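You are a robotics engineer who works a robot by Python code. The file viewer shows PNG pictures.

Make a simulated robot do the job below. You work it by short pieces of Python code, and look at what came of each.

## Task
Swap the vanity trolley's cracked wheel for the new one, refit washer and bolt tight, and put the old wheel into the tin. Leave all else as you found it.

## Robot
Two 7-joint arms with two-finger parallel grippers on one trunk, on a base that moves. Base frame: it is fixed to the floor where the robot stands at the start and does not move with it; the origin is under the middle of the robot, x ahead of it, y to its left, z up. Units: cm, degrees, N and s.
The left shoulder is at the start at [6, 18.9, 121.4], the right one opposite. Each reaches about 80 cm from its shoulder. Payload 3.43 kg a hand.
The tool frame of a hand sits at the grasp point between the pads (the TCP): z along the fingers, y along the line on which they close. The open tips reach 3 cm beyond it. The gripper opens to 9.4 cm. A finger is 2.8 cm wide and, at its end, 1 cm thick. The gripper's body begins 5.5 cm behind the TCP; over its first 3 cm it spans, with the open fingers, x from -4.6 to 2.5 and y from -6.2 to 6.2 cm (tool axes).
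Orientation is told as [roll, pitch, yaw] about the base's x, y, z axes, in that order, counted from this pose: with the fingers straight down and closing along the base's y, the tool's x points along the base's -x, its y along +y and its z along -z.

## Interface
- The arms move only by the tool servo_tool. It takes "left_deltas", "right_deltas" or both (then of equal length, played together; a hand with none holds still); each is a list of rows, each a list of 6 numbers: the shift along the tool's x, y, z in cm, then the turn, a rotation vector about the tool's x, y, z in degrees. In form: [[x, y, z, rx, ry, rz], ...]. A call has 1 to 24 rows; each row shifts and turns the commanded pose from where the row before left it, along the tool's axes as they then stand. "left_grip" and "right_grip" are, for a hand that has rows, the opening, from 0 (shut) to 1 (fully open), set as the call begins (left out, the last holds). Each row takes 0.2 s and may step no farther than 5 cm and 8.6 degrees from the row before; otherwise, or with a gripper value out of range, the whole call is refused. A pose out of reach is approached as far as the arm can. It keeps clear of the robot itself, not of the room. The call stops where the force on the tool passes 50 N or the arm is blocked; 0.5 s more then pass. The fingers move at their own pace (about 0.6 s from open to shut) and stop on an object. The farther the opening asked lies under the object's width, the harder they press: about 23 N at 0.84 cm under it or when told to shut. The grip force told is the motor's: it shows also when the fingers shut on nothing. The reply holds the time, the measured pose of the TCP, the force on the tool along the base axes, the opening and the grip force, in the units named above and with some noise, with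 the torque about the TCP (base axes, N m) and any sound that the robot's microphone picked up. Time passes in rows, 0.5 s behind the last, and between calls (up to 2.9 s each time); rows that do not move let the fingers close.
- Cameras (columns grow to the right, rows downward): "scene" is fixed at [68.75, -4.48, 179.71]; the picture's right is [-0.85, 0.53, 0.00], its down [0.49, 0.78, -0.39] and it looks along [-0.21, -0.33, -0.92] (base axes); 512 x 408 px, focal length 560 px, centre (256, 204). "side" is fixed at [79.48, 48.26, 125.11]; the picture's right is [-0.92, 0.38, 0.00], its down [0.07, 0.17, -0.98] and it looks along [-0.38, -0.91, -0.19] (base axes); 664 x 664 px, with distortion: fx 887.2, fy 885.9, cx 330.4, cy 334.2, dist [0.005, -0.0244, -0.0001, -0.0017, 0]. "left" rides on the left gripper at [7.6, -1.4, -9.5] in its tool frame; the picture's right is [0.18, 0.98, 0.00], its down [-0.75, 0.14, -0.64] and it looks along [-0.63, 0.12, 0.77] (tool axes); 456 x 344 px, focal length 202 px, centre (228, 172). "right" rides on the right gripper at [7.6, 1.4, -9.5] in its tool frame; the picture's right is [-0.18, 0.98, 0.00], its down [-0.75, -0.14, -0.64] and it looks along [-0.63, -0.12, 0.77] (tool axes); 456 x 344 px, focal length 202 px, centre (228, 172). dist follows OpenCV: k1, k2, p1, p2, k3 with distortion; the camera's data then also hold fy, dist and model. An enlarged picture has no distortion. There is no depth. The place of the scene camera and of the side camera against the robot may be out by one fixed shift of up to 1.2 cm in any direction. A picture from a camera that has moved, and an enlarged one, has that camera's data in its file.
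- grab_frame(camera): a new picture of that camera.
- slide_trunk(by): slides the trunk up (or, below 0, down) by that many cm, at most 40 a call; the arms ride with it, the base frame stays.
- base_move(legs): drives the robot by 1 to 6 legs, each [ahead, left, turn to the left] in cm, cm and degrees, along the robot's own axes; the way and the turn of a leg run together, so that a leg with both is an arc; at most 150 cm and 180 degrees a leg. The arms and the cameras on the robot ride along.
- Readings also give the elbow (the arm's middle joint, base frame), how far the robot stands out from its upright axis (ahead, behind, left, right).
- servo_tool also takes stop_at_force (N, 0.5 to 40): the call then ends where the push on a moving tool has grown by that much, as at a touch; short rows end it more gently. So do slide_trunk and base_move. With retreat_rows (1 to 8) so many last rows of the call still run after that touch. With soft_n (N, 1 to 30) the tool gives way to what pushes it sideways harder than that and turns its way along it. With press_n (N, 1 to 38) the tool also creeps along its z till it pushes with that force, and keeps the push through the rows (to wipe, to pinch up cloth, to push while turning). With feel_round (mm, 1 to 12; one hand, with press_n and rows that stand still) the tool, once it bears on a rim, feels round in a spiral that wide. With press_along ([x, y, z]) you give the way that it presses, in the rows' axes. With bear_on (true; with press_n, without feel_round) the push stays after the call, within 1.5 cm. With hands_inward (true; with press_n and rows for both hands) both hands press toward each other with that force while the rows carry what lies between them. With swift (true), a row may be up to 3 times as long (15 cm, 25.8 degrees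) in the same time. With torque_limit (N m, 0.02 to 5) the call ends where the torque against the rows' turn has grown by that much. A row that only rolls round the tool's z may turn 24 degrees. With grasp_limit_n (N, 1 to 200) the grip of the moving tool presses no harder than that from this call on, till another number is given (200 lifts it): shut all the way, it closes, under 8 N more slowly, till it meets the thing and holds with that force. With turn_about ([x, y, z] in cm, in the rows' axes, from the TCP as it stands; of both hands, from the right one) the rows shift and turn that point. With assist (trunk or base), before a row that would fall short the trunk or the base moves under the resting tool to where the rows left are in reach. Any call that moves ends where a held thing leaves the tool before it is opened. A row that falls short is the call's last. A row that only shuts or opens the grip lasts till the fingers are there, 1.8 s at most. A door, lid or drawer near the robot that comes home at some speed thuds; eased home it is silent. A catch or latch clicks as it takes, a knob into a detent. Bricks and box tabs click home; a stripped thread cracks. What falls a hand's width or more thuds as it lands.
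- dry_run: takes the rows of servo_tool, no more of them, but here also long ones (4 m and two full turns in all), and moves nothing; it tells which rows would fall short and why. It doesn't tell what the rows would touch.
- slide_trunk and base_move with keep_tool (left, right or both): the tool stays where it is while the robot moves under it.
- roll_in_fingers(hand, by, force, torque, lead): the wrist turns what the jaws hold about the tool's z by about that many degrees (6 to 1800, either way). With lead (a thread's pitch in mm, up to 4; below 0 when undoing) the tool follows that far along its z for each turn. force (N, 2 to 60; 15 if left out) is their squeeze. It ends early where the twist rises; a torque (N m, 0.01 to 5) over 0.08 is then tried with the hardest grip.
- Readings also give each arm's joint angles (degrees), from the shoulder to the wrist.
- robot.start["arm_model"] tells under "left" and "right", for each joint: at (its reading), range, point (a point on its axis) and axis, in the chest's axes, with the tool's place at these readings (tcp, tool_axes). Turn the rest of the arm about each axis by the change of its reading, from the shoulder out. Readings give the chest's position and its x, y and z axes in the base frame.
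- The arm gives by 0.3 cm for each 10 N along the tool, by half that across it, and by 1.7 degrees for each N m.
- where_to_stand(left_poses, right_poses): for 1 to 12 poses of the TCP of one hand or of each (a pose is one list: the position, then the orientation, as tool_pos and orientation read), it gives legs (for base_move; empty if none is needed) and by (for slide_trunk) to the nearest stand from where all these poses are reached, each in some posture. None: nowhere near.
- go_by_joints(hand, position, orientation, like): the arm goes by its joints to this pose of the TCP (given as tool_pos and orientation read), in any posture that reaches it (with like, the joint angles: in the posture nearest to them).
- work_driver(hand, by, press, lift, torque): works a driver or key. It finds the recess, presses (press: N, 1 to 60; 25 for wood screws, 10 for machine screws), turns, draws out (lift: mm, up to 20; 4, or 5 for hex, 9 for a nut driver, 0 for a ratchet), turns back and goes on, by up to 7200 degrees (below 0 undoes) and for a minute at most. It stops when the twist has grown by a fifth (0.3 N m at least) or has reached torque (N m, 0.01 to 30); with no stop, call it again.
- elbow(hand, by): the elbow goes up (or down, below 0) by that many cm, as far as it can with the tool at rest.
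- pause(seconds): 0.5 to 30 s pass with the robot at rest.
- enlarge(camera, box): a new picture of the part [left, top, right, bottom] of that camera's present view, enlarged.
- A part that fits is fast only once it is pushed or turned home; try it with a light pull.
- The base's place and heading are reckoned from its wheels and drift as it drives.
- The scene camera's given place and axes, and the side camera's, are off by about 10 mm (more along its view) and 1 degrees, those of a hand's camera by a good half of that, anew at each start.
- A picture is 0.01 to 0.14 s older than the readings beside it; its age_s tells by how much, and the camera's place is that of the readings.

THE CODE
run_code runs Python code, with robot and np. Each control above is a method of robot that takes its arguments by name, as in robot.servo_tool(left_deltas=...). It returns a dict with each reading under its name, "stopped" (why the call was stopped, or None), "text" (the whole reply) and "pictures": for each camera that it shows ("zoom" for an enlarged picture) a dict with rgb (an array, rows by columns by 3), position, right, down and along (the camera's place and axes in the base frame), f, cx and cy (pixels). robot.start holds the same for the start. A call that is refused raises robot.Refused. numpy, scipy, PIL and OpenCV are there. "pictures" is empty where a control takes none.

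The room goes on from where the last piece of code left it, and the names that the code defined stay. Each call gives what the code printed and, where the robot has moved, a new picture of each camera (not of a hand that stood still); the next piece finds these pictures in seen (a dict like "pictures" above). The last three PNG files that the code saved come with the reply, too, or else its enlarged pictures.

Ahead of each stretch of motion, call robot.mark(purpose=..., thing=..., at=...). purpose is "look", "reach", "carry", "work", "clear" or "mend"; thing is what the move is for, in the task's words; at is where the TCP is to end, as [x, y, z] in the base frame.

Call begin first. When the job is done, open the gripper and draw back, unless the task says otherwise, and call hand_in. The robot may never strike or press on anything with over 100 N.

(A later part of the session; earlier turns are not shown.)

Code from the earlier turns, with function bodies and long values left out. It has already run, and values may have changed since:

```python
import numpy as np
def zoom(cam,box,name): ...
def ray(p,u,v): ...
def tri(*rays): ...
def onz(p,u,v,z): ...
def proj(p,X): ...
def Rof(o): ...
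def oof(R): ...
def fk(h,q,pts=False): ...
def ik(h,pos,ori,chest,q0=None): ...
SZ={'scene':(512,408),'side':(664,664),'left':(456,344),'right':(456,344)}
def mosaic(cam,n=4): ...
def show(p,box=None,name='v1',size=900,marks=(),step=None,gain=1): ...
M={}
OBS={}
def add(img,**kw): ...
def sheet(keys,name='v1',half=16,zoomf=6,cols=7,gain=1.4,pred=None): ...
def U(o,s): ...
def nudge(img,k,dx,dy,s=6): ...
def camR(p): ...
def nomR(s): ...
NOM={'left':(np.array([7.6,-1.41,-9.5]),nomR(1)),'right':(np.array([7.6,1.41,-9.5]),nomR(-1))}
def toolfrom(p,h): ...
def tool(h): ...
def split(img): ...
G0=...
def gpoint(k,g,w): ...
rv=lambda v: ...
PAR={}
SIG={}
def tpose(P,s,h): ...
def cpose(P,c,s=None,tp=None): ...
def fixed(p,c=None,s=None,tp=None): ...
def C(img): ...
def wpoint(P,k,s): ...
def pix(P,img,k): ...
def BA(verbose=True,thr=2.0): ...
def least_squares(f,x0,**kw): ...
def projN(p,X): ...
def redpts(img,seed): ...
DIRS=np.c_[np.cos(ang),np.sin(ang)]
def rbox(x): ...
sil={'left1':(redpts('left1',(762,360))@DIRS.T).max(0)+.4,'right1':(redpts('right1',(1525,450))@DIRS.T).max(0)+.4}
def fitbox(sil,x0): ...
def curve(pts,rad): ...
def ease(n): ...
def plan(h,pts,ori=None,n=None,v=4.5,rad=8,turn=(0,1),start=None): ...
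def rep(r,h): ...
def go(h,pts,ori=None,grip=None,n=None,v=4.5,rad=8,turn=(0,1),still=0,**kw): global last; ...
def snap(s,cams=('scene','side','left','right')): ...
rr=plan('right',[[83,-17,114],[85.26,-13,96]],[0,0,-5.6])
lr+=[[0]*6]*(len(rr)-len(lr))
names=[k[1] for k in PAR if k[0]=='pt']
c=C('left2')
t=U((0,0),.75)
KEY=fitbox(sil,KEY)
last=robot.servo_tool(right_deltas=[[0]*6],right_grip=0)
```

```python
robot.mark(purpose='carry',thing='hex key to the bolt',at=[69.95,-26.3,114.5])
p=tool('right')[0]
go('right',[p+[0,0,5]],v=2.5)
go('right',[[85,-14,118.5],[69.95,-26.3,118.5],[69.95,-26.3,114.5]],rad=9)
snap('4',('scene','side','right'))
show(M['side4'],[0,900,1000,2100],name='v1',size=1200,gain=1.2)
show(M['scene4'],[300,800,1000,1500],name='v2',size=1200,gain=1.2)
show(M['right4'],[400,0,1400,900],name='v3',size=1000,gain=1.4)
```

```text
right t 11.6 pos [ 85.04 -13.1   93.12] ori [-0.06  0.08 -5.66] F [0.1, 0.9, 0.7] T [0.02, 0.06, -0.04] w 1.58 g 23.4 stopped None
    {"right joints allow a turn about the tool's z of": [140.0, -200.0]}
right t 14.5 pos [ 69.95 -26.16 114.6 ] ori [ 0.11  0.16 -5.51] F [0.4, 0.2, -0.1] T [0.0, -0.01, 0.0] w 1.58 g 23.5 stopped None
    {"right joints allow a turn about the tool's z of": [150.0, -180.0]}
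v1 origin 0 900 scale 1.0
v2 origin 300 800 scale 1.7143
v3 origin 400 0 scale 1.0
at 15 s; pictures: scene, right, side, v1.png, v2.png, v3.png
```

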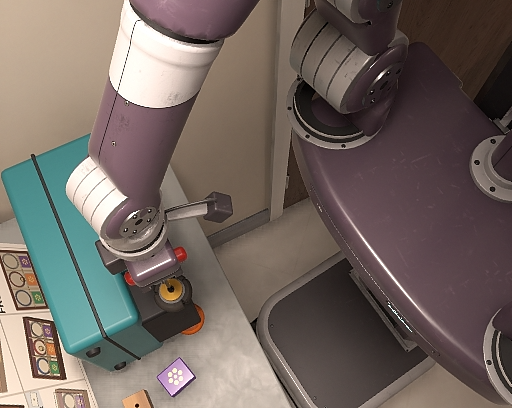

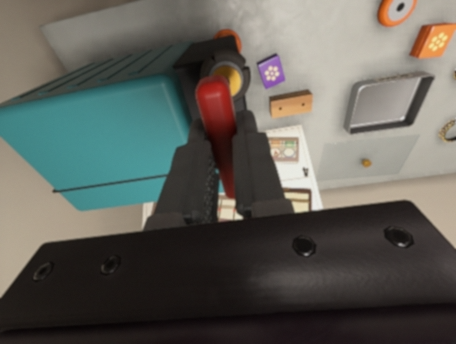

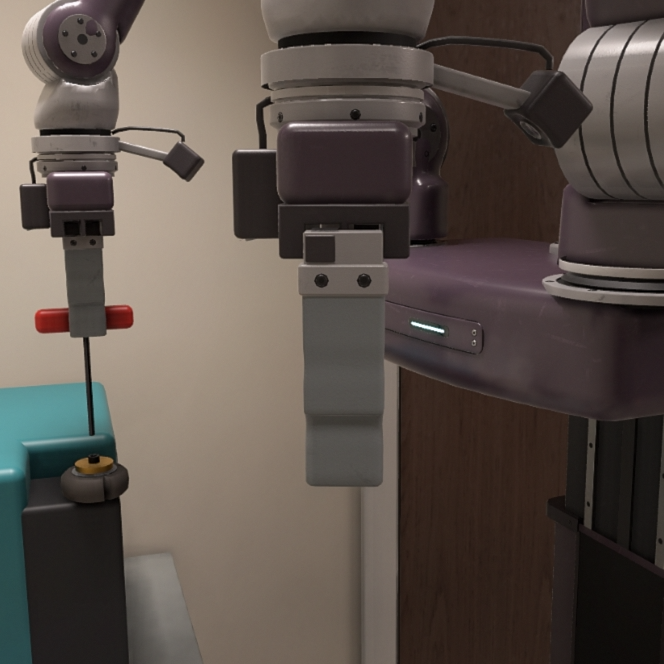

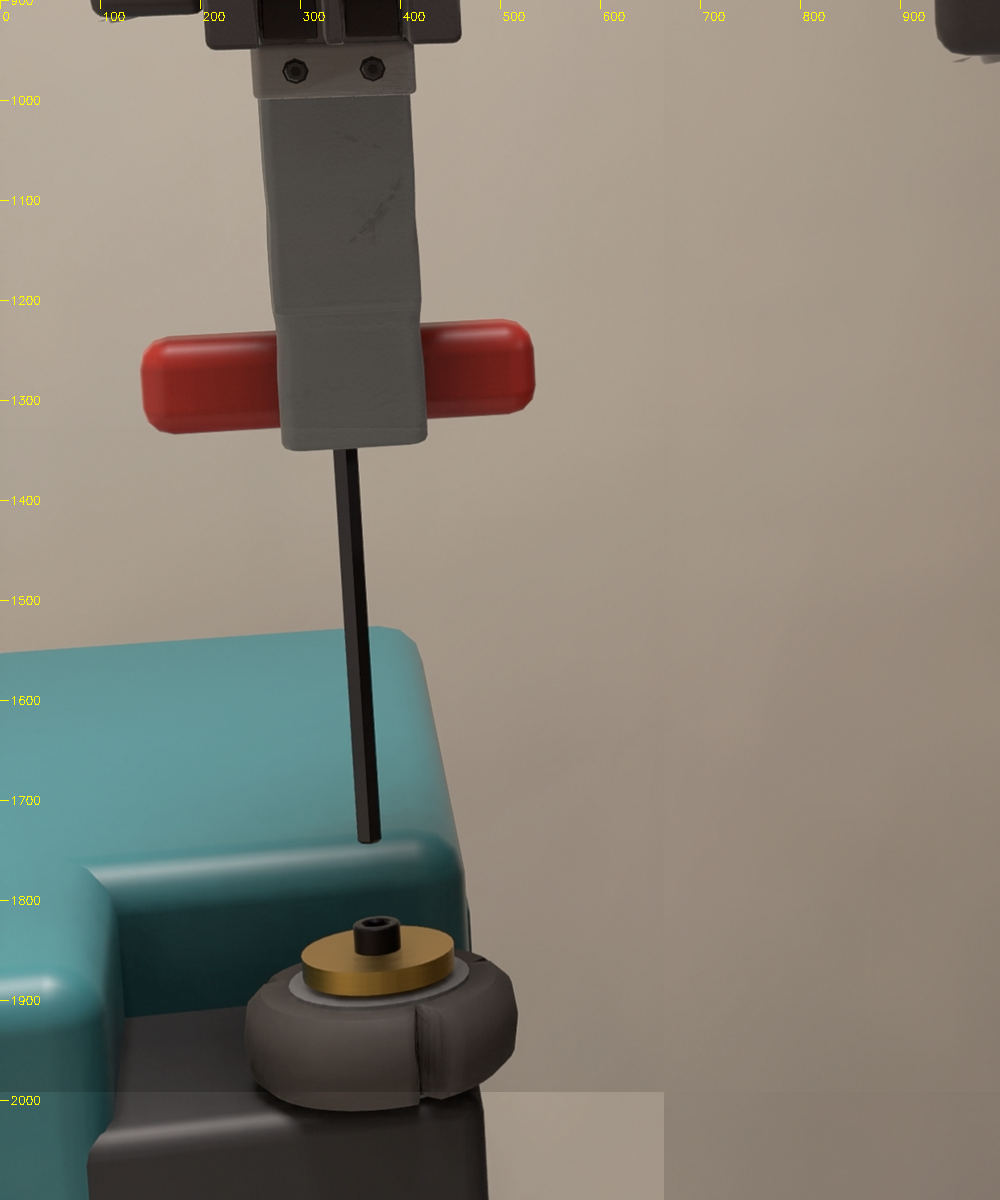

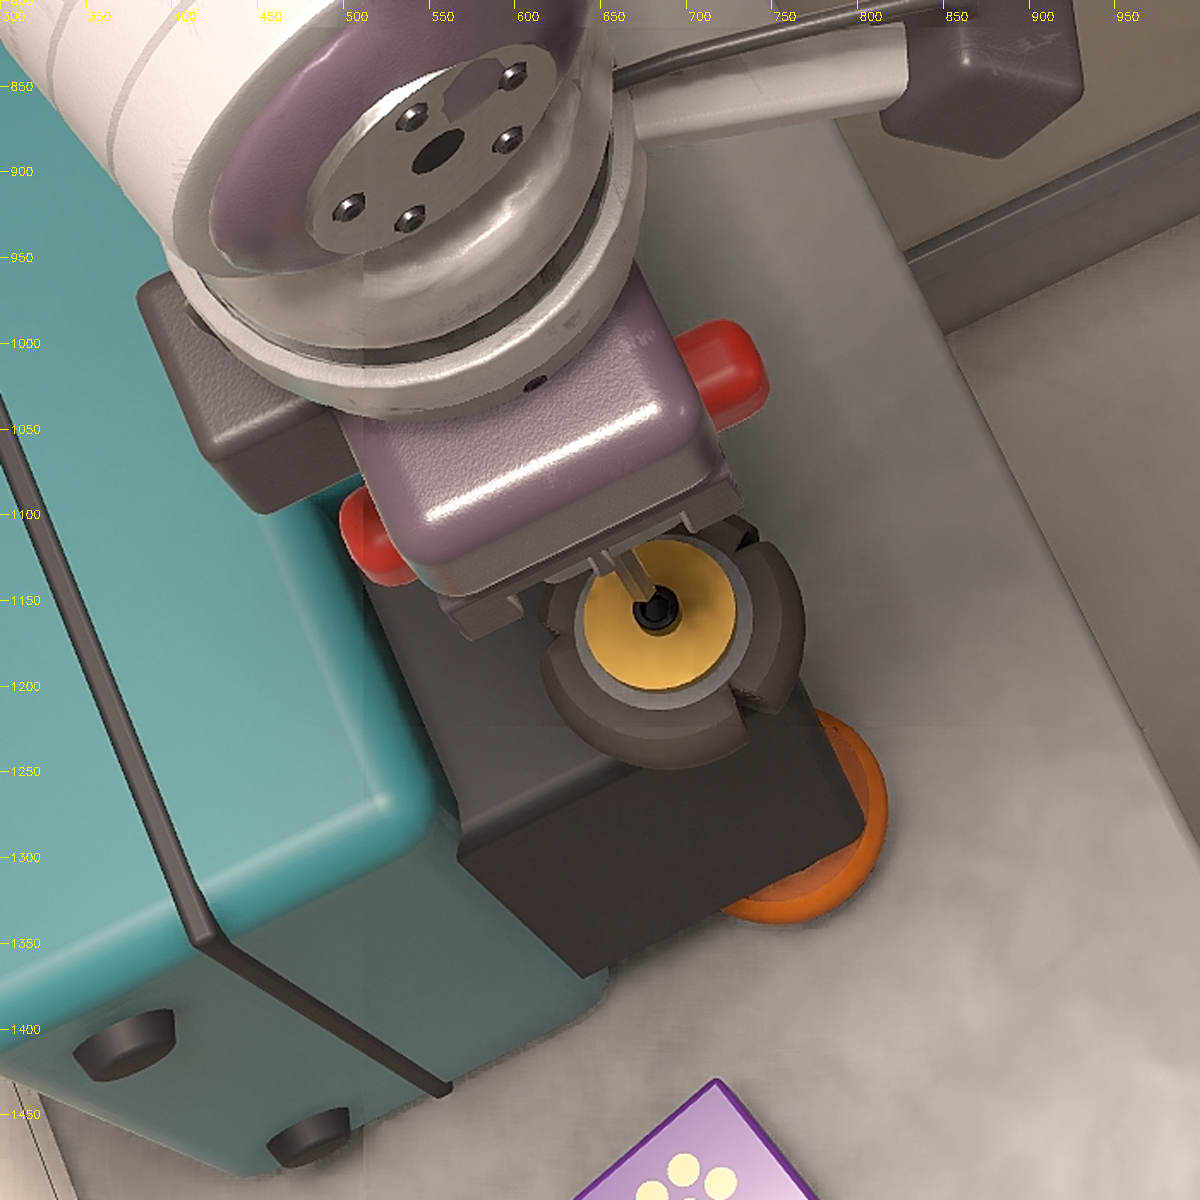

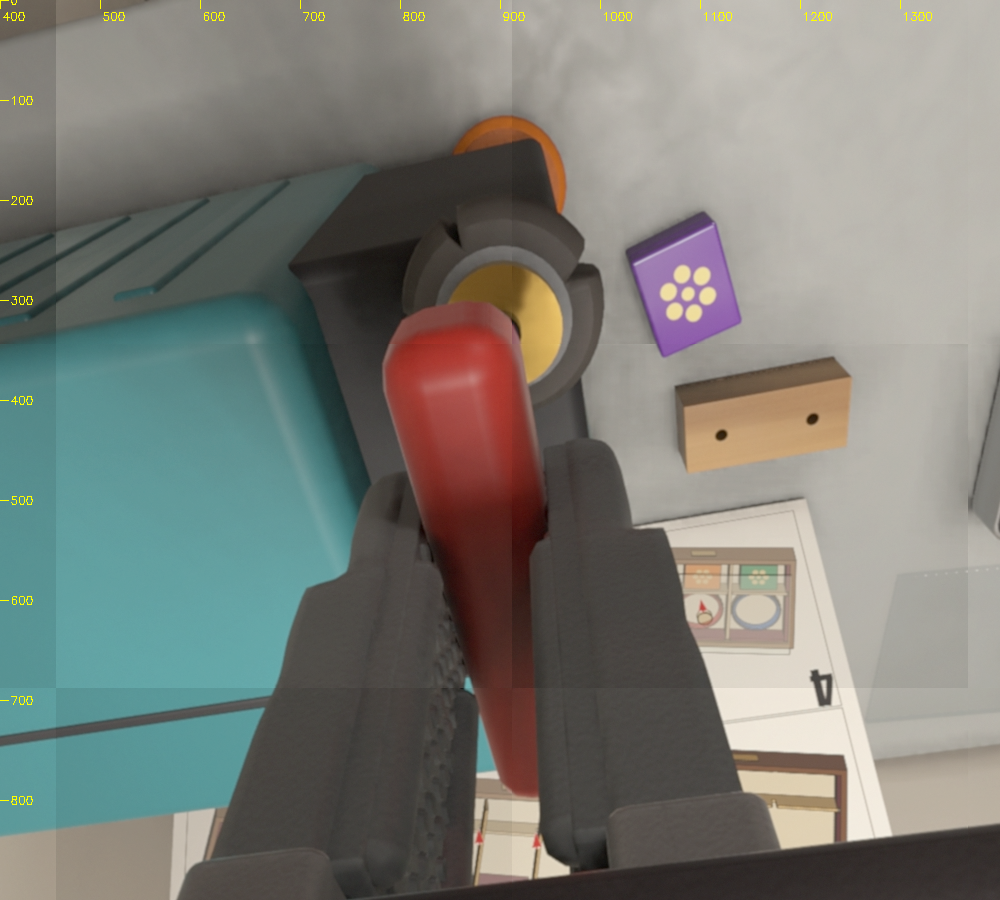

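```python
add('side4',R_fs_mp=(295.5,971),R_fs_pp=(372.5,969),r_tip=(369.5,1740.5),bolt=(376.5,1822.5))
t=U((300,800),1.7143);add('scene4',r_tip=t(646,594))
add('right4',pflow=(1088,294),hole=(1121.5,435),keyhole=(1212.5,419),blkNR=(1083,406),blkNL=(1251,376),blkFL=(1246,446),blkFR=(1088,472))
add('right3',hole=(691.5,448),blkNR=(572,379),blkNL=(985,295),blkFR=(645,538))
sheet([k for k in OBS if k[0][-1] in '34'],'v1',half=16,zoomf=6)
BA(['bolt','r_tip','hole','keyhole','neww'])
tip=tri(ray(C('side4'),*OBS['side4','r_tip']),ray(C('scene4'),*OBS['scene4','r_tip']))
bo=tri(ray(C('side4'),*OBS['side4','bolt']),ray(C('scene4'),*OBS['scene0','bolt']))
print(tip,bo,PAR[('tp','4','right')])
```

```text
cost 42.033273912930326 n 131
Traceback (most recent call last):
  File "code22", line 7, in <module>
    BA(['bolt','r_tip','hole','keyhole','neww'])
    ~~^^^^^^^^^^^^^^^^^^^^^^^^^^^^^^^^^^^^^^^^^^
  File "code14", line 83, in BA
    if k[0]!='tp' and (verbose is True or (verbose and (k in verbose or k[1] in verbose))): print(k,PAR[k],'+-',sd[k])
                                                                        ~^^^
IndexError: string index out of range
at 15 s; pictures: v1.png
```

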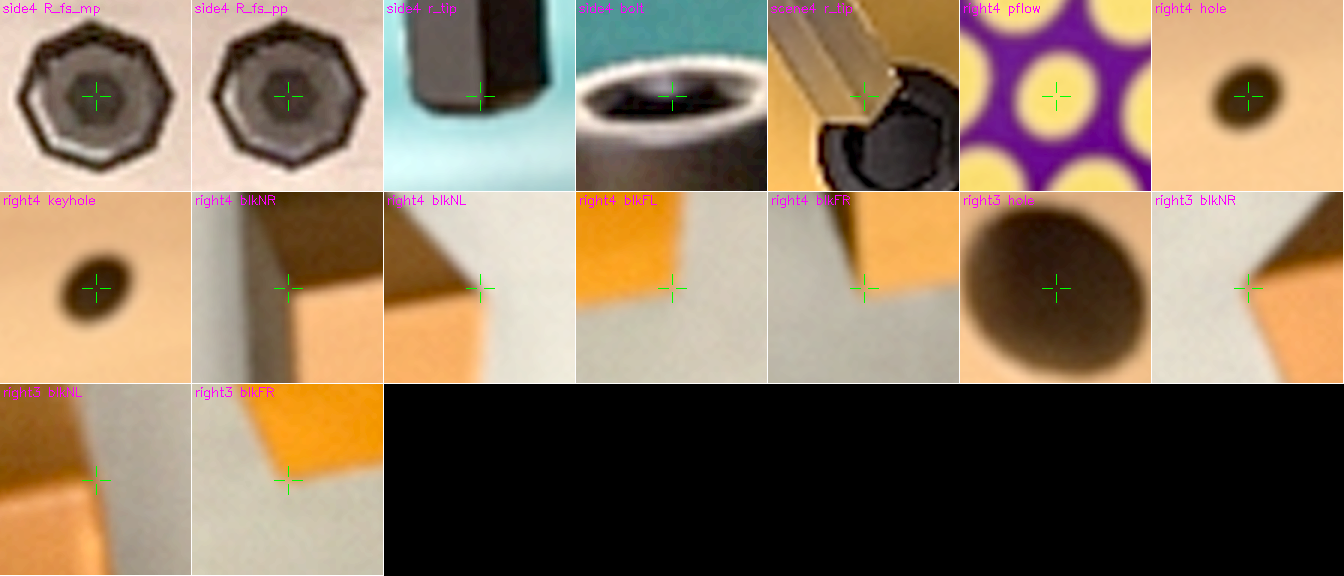

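```python
nudge('scene4','r_tip',-8,-6)
_BA=BA
def BA2(*names):
    _BA(False)
    for n in names: print(n,PAR[('pt',n)])
BA2('bolt','r_tip','hole','keyhole','neww')
tip=tri(ray(C('side4'),*OBS['side4','r_tip']),ray(C('scene4'),*OBS['scene4','r_tip']))
bo=tri(ray(C('side4'),*OBS['side4','bolt']),ray(C('scene4'),*OBS['scene0','bolt']))
print(tip,bo,PAR[('tp','4','right')],PAR[('tp','3','right')],PAR[('tp','2','right')])
show(M['scene0'],[653,1125,713,1185],name='v1',size=720,gain=1.6)
show(M['scene4'],[653,1125,713,1185],name='v2',size=720,gain=1.8)
```

```text
cost 42.10043396509893 n 131
  res right1 R_pad_mp [-0.6  -3.58]
  res right0 tcorner [-4.21  0.03]
  res right2 R_pad_pm [ 2.01 -0.53]
bolt [ 70.12 -26.32 100.71]
r_tip [-0.17  0.02 11.91]
hole [ 84.84 -18.04  79.26]
keyhole [ 85.38 -13.05  79.26]
neww [72.92  4.34 78.15]
(array([ 70.18, -26.16, 102.61]), [0.007350016553544641, 0.007350016553551776]) (array([ 70.13, -26.3 , 100.72]), [0.018250783729225152, 0.018250783729226273]) [ 0.07 -0.02 -0.08 -0.03 -0.06 -0.02] [-0.02  0.05 -0.03  0.02  0.    0.01] [-0.01  0.01  0.06  0.05 -0.02 -0.01]
v1 origin 653 1125 scale 12.0
v2 origin 653 1125 scale 12.0
at 15 s; pictures: v1.png, v2.png
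```

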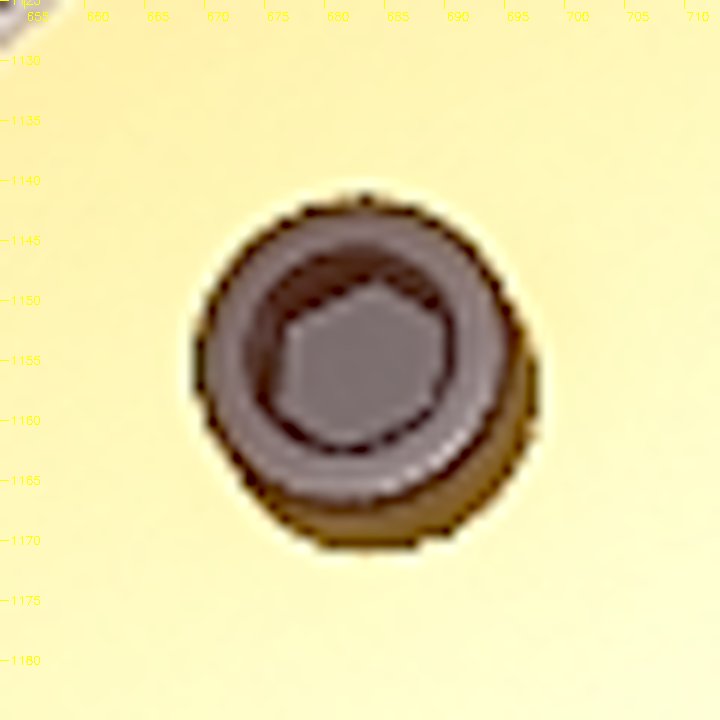

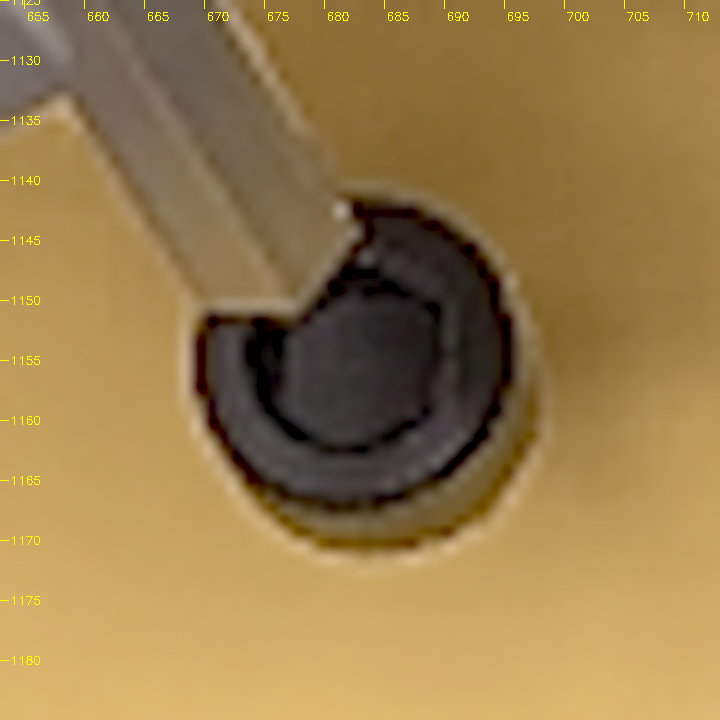

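```python
p=tool('right')[0]
robot.mark(purpose='work',thing='bolt',at=(p+[-.05,-.14,-2.2]).tolist())
go('right',[p+[-.05,-.14,-1.35]],[0,0,-5.5],v=1.5)
PRE=tool('right')
last=robot.work_driver(hand='right',by=-1440,press=10,lift=5,torque=3);print(last['text'])
z1=zoom('side',[20,280,200,520],'z1');z2=zoom('scene',[130,240,210,320],'z2')
```

```text
right t 15.3 pos [ 70.04 -26.47 113.13] ori [ 0.07  0.1  -5.46] F [0.3, 0.0, -0.5] T [0.01, 0.02, 0.02] w 1.58 g 23.0 stopped None
    {"right joints allow a turn about the tool's z of": [150.0, -180.0]}
time: 71.6
left_tool_pos: [64.3, 15.76, 116.21]
left_orientation: [0.0, -0.2, -24.9]
left_contact_force: [-0.2, 0.5, -0.1]
left_torque: [-0.02, 0.04, 0.0]
left_gripper_width: 9.4
left_grip_force: 0.1
left_joint angles: [19.7, 5.1, 11.9, 133.6, 0.4, 29.2, -45.3]
left_elbow: [48.64, 10.32, 158.56]
right_tool_pos: [70.05, -26.28, 113.15]
right_orientation: [0.1, 0.9, 144.3]
right_contact_force: [0.1, 0.2, -0.4]
right_torque: [0.02, -0.03, -0.01]
right_gripper_width: 1.58
right_grip_force: 23.3
right_joint angles: [-8.5, 6.3, 28.0, 116.2, -1.2, 28.9, -134.4]
right_elbow: [53.5, -28.53, 155.72]
trunk travel left (down, up): [-85.8, 13.2]
robot x, y, heading: [33.92, -12.04, 0.4]
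stands out: [43.7, 24.5, 33.8, 26.3]
chest position: [34.12, -11.92, 128.6]
chest axes: [[1.0, 0.0067, -0.0009], [-0.0067, 1.0, -0.0003], [0.0009, 0.0003, 1.0]]
turned: -666.0
at 72 s; pictures: scene, right, side, z1.png, z2.png
```

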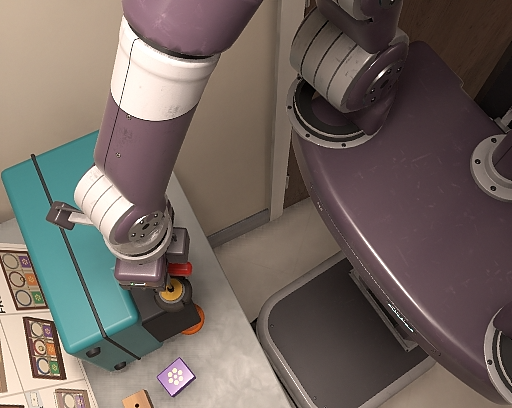

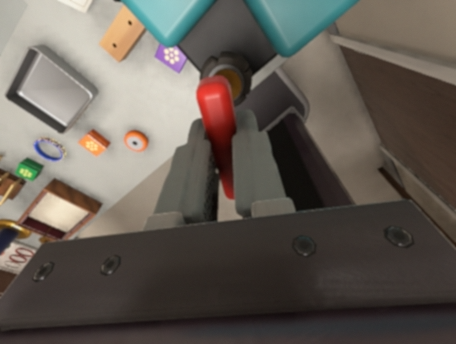

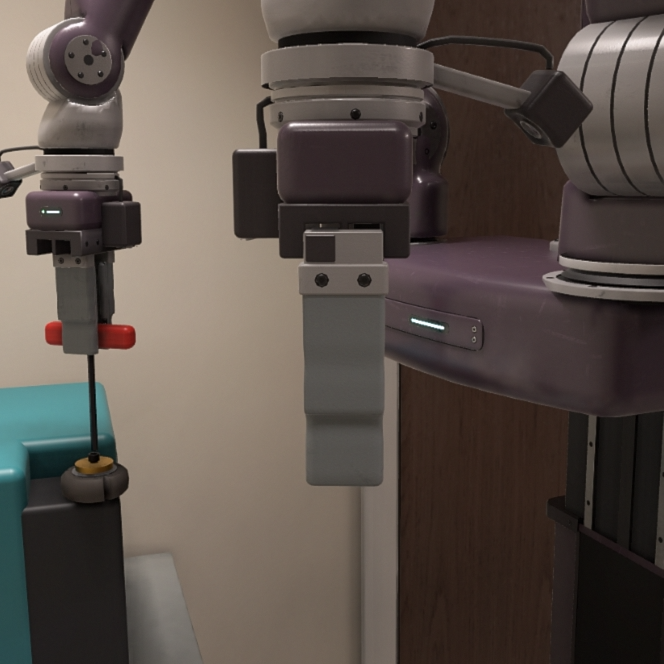

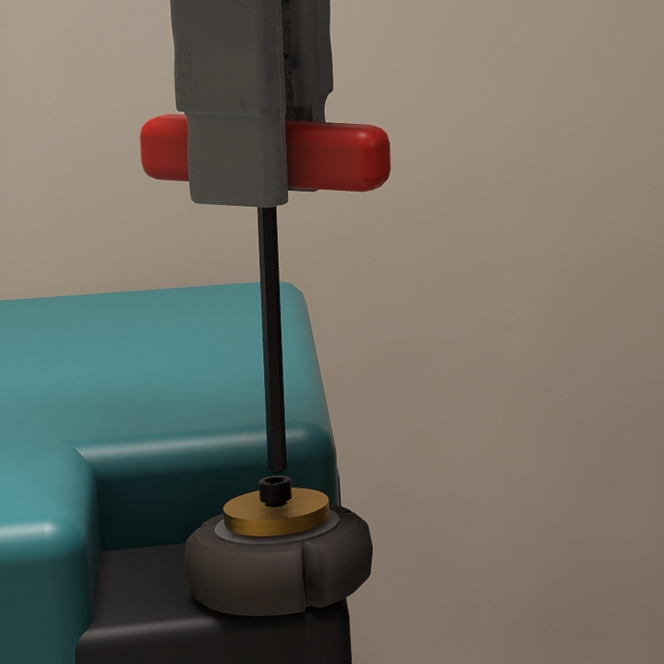

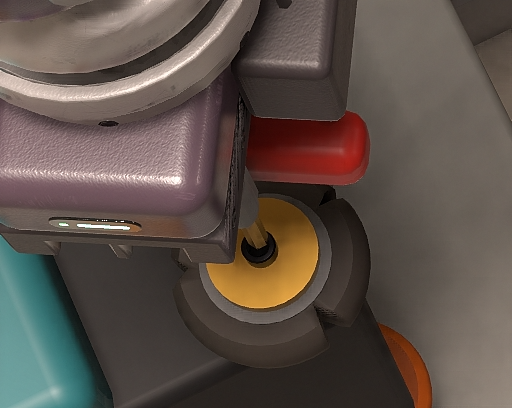

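```python
snap('5',('scene','side','right'))
b5=zoom('side',[55,435,135,515],'z1')
show(M['side5'],[276,1760,476,1960],name='v1',size=1000,gain=1.5)
show(M['side4'],[276,1760,476,1960],name='v2',size=1000,gain=1.5)
```

```text
v1 origin 276 1760 scale 5.0
v2 origin 276 1760 scale 5.0
at 72 s; pictures: z1.png, v1.png, v2.png
```

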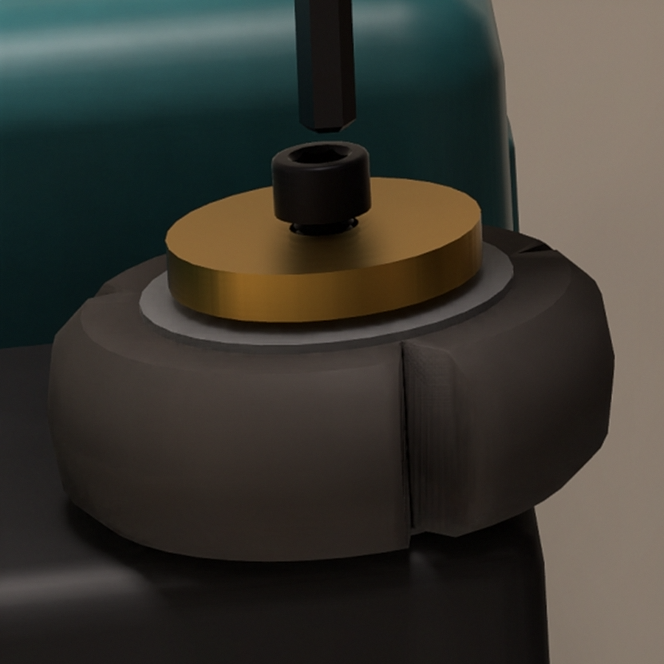

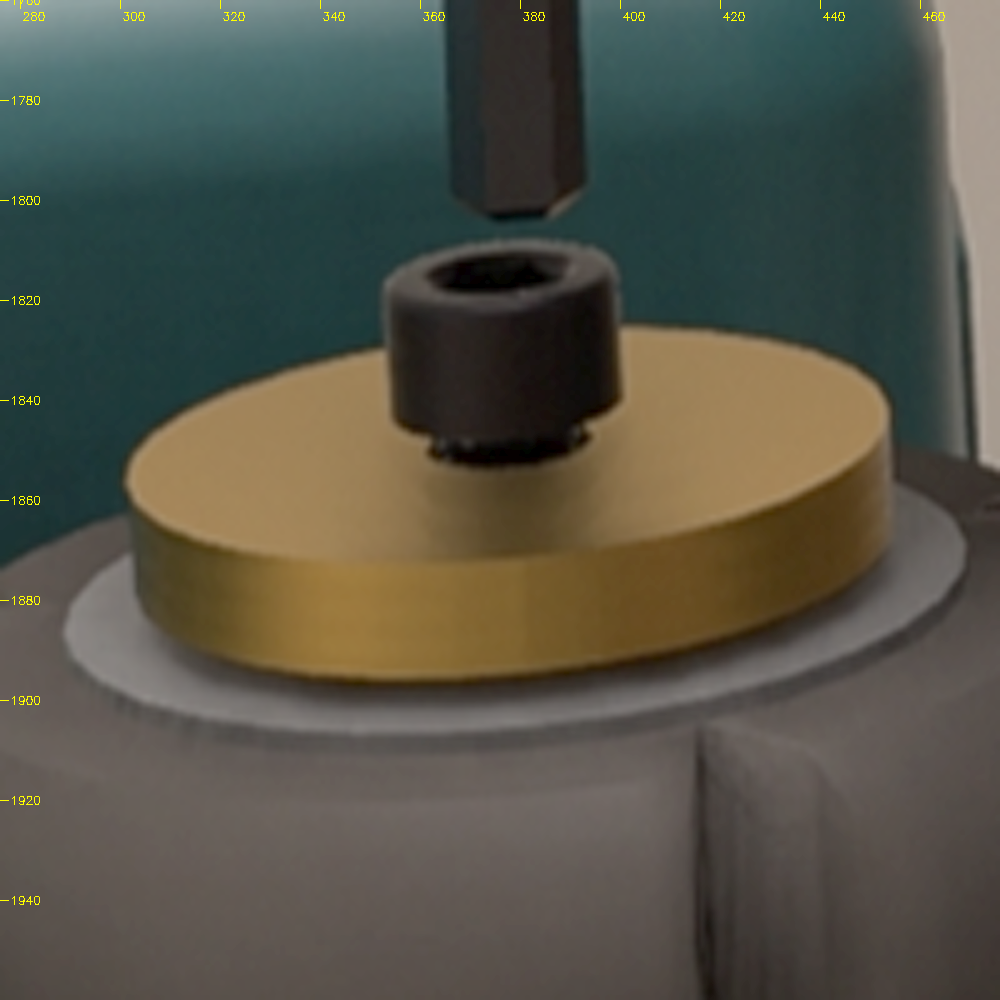

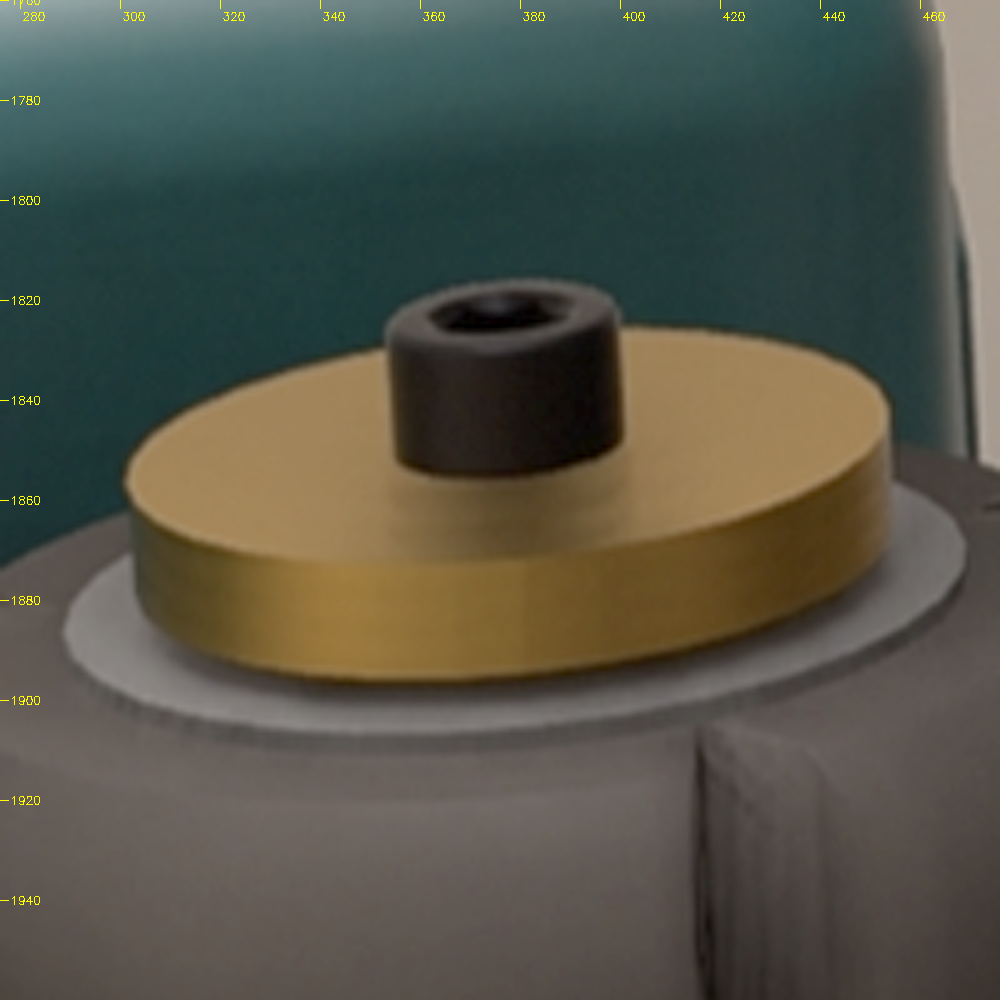

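```python
BOLT=np.array([70.12,-26.31,100.71])
p=tool('right')[0]
rr=plan('right',[p+[0,0,3.5],[70,-47.5,117]],[0,0,144],rad=2)
lr=plan('left',[[69.5,-22,110],[70.12,-26.31,106]],[0,0,-45],rad=8)
rr+=[[0]*6]*(len(lr)-len(rr))
print(len(lr),robot.dry_run(left_deltas=lr,right_deltas=rr)['text'])
robot.mark(purpose='reach',thing='bolt',at=[70.12,-26.31,103.3])
last=robot.servo_tool(left_deltas=lr,right_deltas=rr,left_grip=0.22);rep(last,'right');rep(last,'left')
snap('6',('side','left','right'))
B=BOLT+[0,0,.18]
show(M['left6'],[500,100,1400,800],name='v1',size=1200,gain=1.3,marks=[proj(C('left6'),B)])
show(M['right6'],name='v2',size=1368,gain=1.4,marks=[proj(C('right6'),B)])
show(M['side6'],[0,1100,900,2100],name='v3',size=1200,gain=1.3,marks=[pix(PAR,'side6',k) for k in ('L_fs_mp','L_fs_pp','L_bs_p0','L_bs_p1','L_bs_p2','L_bs_p3','L_pad_pm','L_pad_pp')])
```

```text
12 every row is in reach
right t 75.2 pos [ 70.2  -47.67 117.13] ori [  0.37  -0.1  143.59] F [-0.2, -0.2, -0.7] T [-0.02, -0.02, 0.02] w 1.58 g 22.8 stopped None
    {"left joints allow a turn about the tool's z of": [170.0, -170.0], "right joints allow a turn about the tool's z of": [340.0, 0.0]}
left t 75.2 pos [ 69.71 -26.34 105.66] ori [ -0.04   0.32 -45.14] F [0.1, -0.1, -0.2] T [-0.03, -0.03, 0.02] w 2.08 g 0.1 stopped None
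    {"left joints allow a turn about the tool's z of": [170.0, -170.0], "right joints allow a turn about the tool's z of": [340.0, 0.0]}
v1 origin 500 100 scale 1.3333
v2 origin 0 0 scale 0.75
v3 origin 0 1100 scale 1.2
at 75 s; pictures: scene, right, left, side, v1.png, v2.png, v3.png
```

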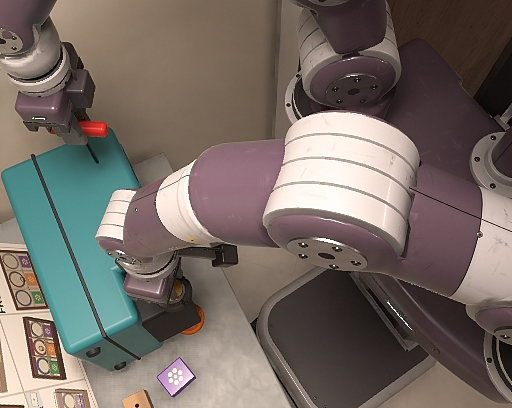

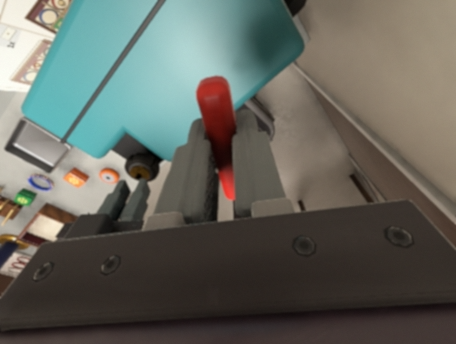

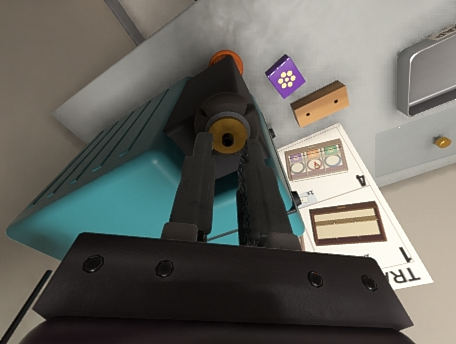

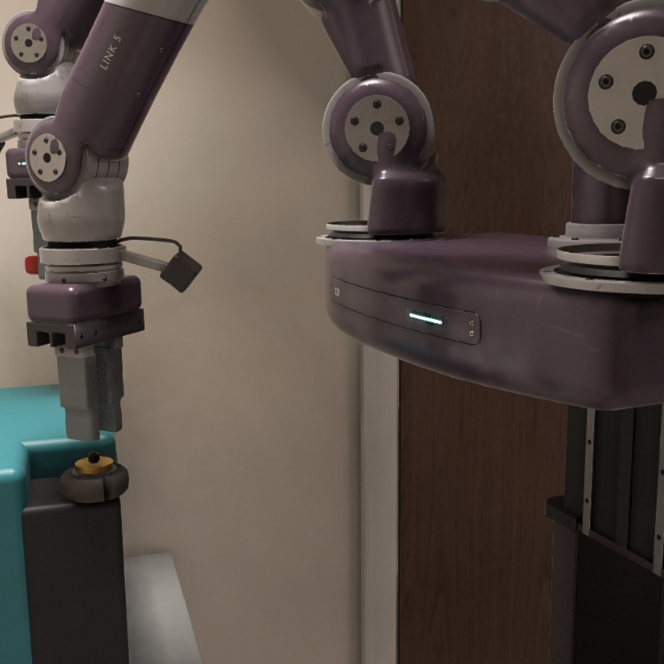

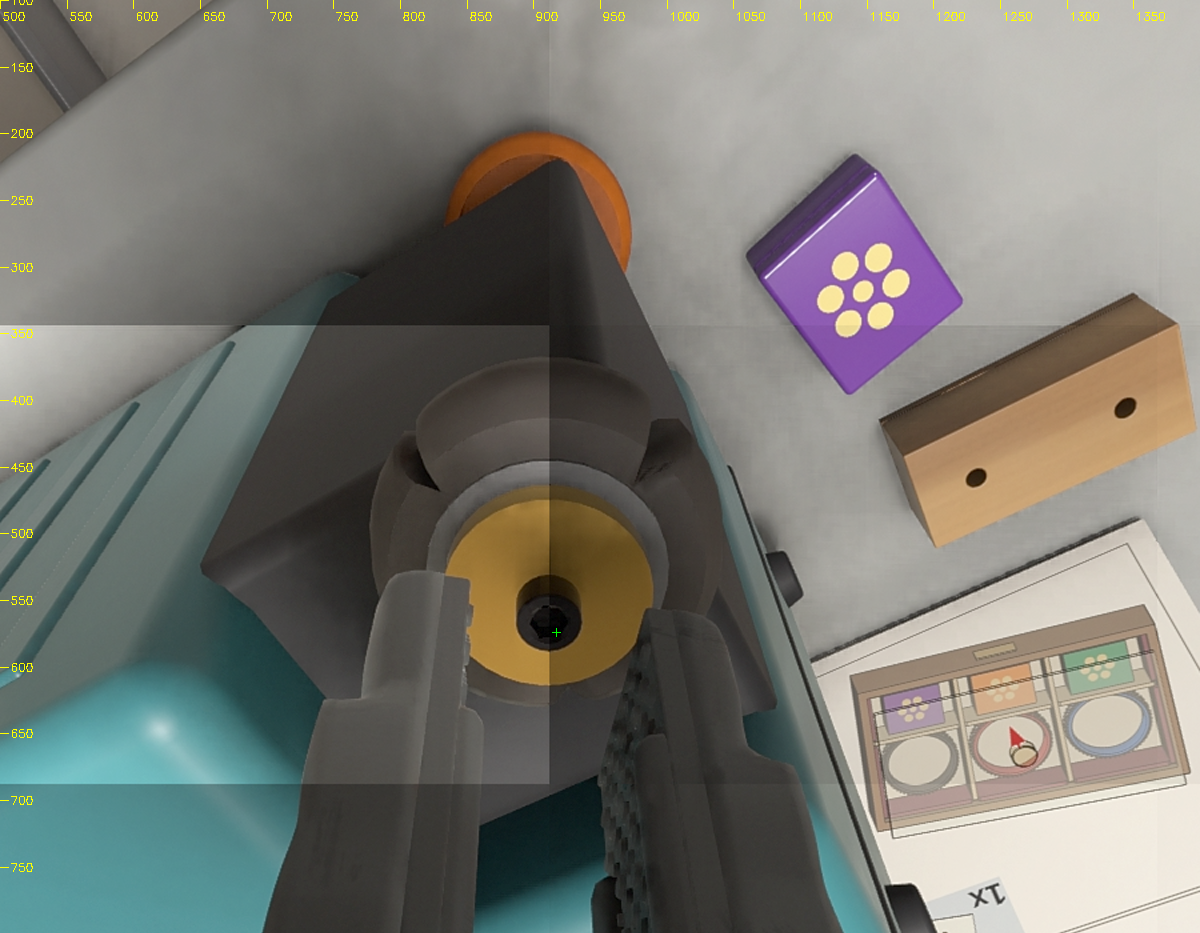

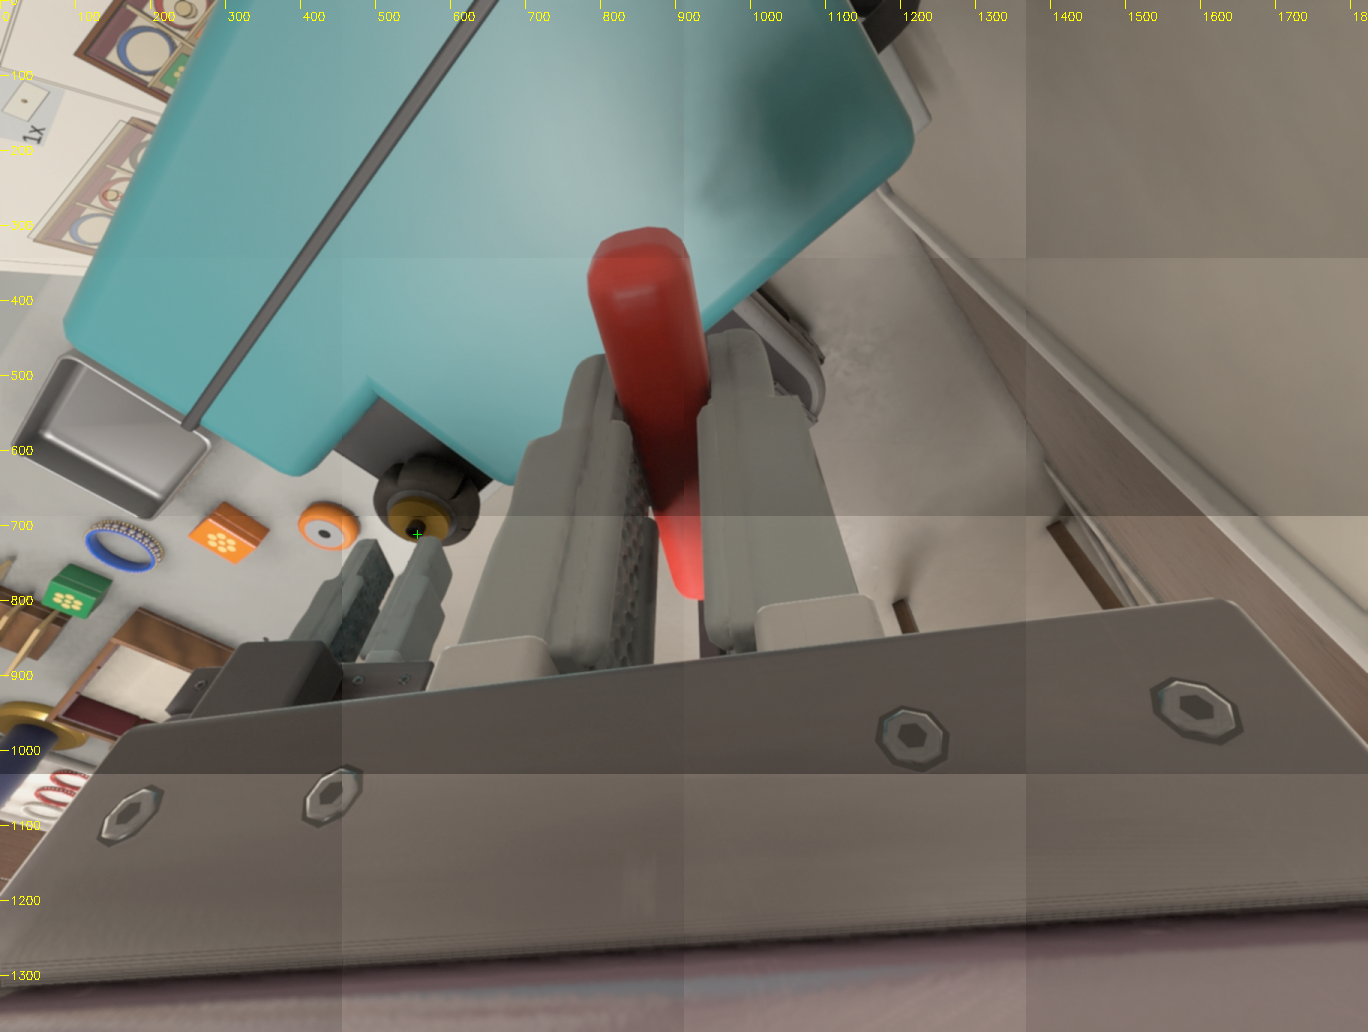

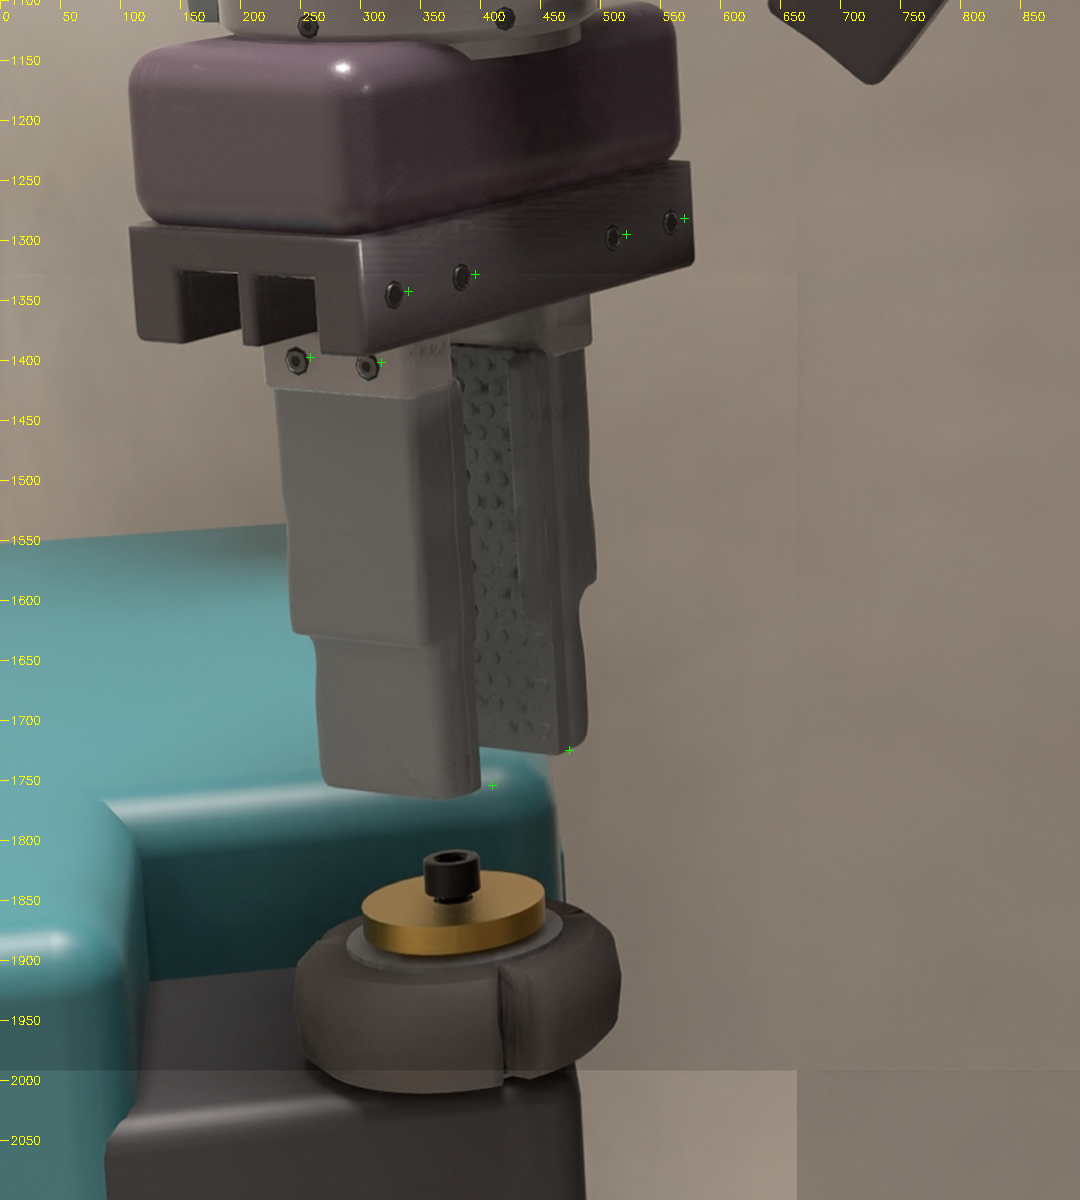

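```python
def BA(*shown,thr=2.2):
    pri={'drift':(np.zeros(3),np.array([1,1,1.])),'g':(np.array([v[0] for v in G0.values()]),np.array([v[1] for v in G0.values()]))}
    for c in SZ: pri[('cam',c)]=(np.zeros(7),np.array([.7]*3+[.6]*3+[.3]) if c in NOM else np.array([1.3]*3+[1.]*3+[.3]))
    used=set()
    for (img,k) in OBS:
        c,s=split(img)
        if c in NOM: used.add((s,c))
        if k[:2] in('L_','R_','l_','r_'): used.add((s,'left' if k[0] in 'Ll' else 'right'))
    for (s,h) in sorted(used): pri[('tp',s,h)]=(np.zeros(6),np.array([.11]*3+[.1]*3))
    for k,v in pri.items(): PAR.setdefault(k,v[0].copy())
    names=sorted({k for _,k in OBS if k[:2] not in('L_','R_')})
    for k in names:
        if ('pt',k) not in PAR:
            rs=[]
            for (i,kk),uv in OBS.items():
                if kk==k:
                    o,d=ray(C(i),*uv)
                    if k[:2] in('l_','r_'):
                        p,R=tpose(PAR,split(i)[1],'left' if k[0]=='l' else 'right');o,d=R.T@(o-p),R.T@d
                    rs.append((o,d))
            PAR[('pt',k)]=tri(*rs)[0]
    keys=list(pri)+[('pt',k) for k in names];ix=np.cumsum([0]+[len(PAR[k]) for k in keys])
    un=lambda x:{k:x[ix[i]:ix[i+1]] for i,k in enumerate(keys)}
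    def sg(img,k): return SIG.get((img,k),2.5 if ('pad' in k or k=='tcorner') else 1.0)
    def f(x):
        P=un(x);return np.concatenate([(pix(P,i,k)-uv)/sg(i,k) for (i,k),uv in OBS.items()]+[(P[k]-v[0])/v[1] for k,v in pri.items()])
    s=least_squares(f,np.concatenate([PAR[k] for k in keys]),loss='soft_l1');PAR.update(un(s.x))
    print('cost',round(s.cost,1),'n',len(OBS))
    for n in shown: print(n,PAR[('pt',n)] if ('pt',n) in PAR else PAR[n])
    for (i,k),uv in OBS.items():
        e=pix(PAR,i,k)-uv
        if np.linalg.norm(e)>thr: print('  res',i,k,e)
def rel(s,h,X):
    p,R=tpose(PAR,s,h);print('true tool',p,oof(R),'target-tool (base)',X-p,'(tool)',R.T@(X-p));return X-p
t=U((0,1100),1.2)
add('side6',L_fs_mp=t(296,361),L_fs_pp=t(366,367),L_bs_p3=t(394.5,294),L_bs_p2=t(462,277),L_bs_p1=t(613.5,237.5),L_bs_p0=t(671.5,222),bolt2=(376.1,1814.4))
t=U((500,100),4/3)
add('left6',bolt2=t(549.5,622.5),pflow=t(863,291),hole=t(976,477.5),keyhole=t(1125,407.5),blkNR=t(904,456),blkNL=t(1178,324),blkFR=t(937,548),pp4=t(913,709),L_pad_pm=t(468,577),L_pad_pp=t(647,607))
t=U((0,0),.75)
add('right6',neww=t(324.5,534),oflow=t(221,543),gflow=t(69,601),pdot=t(24.5,101),bolt2=t(414,531),L_bs_m0=t(404,679.5),L_bs_m1=t(359,680.5))
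sheet([k for k in OBS if k[0][-1] in '6'],'v1',half=24,zoomf=4)
BA('bolt','bolt2','hole','keyhole','neww',('cam','left'),('cam','right'),'g')
for k in PAR:
    if k[0]=='tp': print(k,PAR[k])
rel('6','left',PAR['pt','bolt2']);print(last['left_tool_pos'],last['left_orientation'])
```

```text
cost 42.9 n 155
bolt [ 70.11 -26.33 100.7 ]
bolt2 [ 70.12 -26.27 100.89]
hole [ 84.86 -18.05  79.23]
keyhole [ 85.36 -13.07  79.26]
neww [72.91  4.35 78.14]
('cam', 'left') [ 0.5  -0.12  0.59 -0.19  0.55  0.5  -0.01]
('cam', 'right') [-1.11 -0.05  0.9  -0.44 -0.12  0.33  0.02]
g [ 1.37  0.1   2.99  2.46  2.17  3.95 -6.43  0.75  1.64 -4.87]
  res right1 R_pad_mp [-0.8 -4.1]
  res right0 tcorner [-4.48  0.33]
  res side0 L_pad_mm [-1.46 -1.65]
  res right6 bolt2 [0.42 2.21]
('tp', '0', 'left') [ 0.01  0.02 -0.04  0.02  0.01  0.01]
('tp', '0', 'right') [-0.   -0.03  0.02  0.03  0.02 -0.  ]
('tp', '1', 'left') [ 0.05 -0.02 -0.06 -0.07  0.   -0.  ]
('tp', '1', 'right') [-0.06 -0.06  0.08 -0.05  0.04 -0.04]
('tp', '2', 'left') [-0.02 -0.01  0.02 -0.05 -0.05  0.  ]
('tp', '2', 'right') [-0.04  0.01  0.12  0.06 -0.03 -0.01]
('tp', '3', 'right') [-0.03  0.05 -0.03 -0.   -0.    0.02]
('tp', '4', 'right') [ 0.05 -0.05 -0.06 -0.03 -0.06 -0.01]
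('tp', '6', 'left') [ 0.21  0.03 -0.02  0.02  0.01 -0.  ]
('tp', '6', 'right') [-0.13  0.02 -0.01  0.09  0.05  0.06]
true tool [ 69.91 -26.31 105.64] [ -0.04   0.34 -45.15] target-tool (base) [ 0.2   0.04 -4.75] (tool) [-0.14  0.18  4.75]
[69.87, -26.34, 105.62] [0.1, 0.4, -45.2]
at 75 s; pictures: v1.png
```

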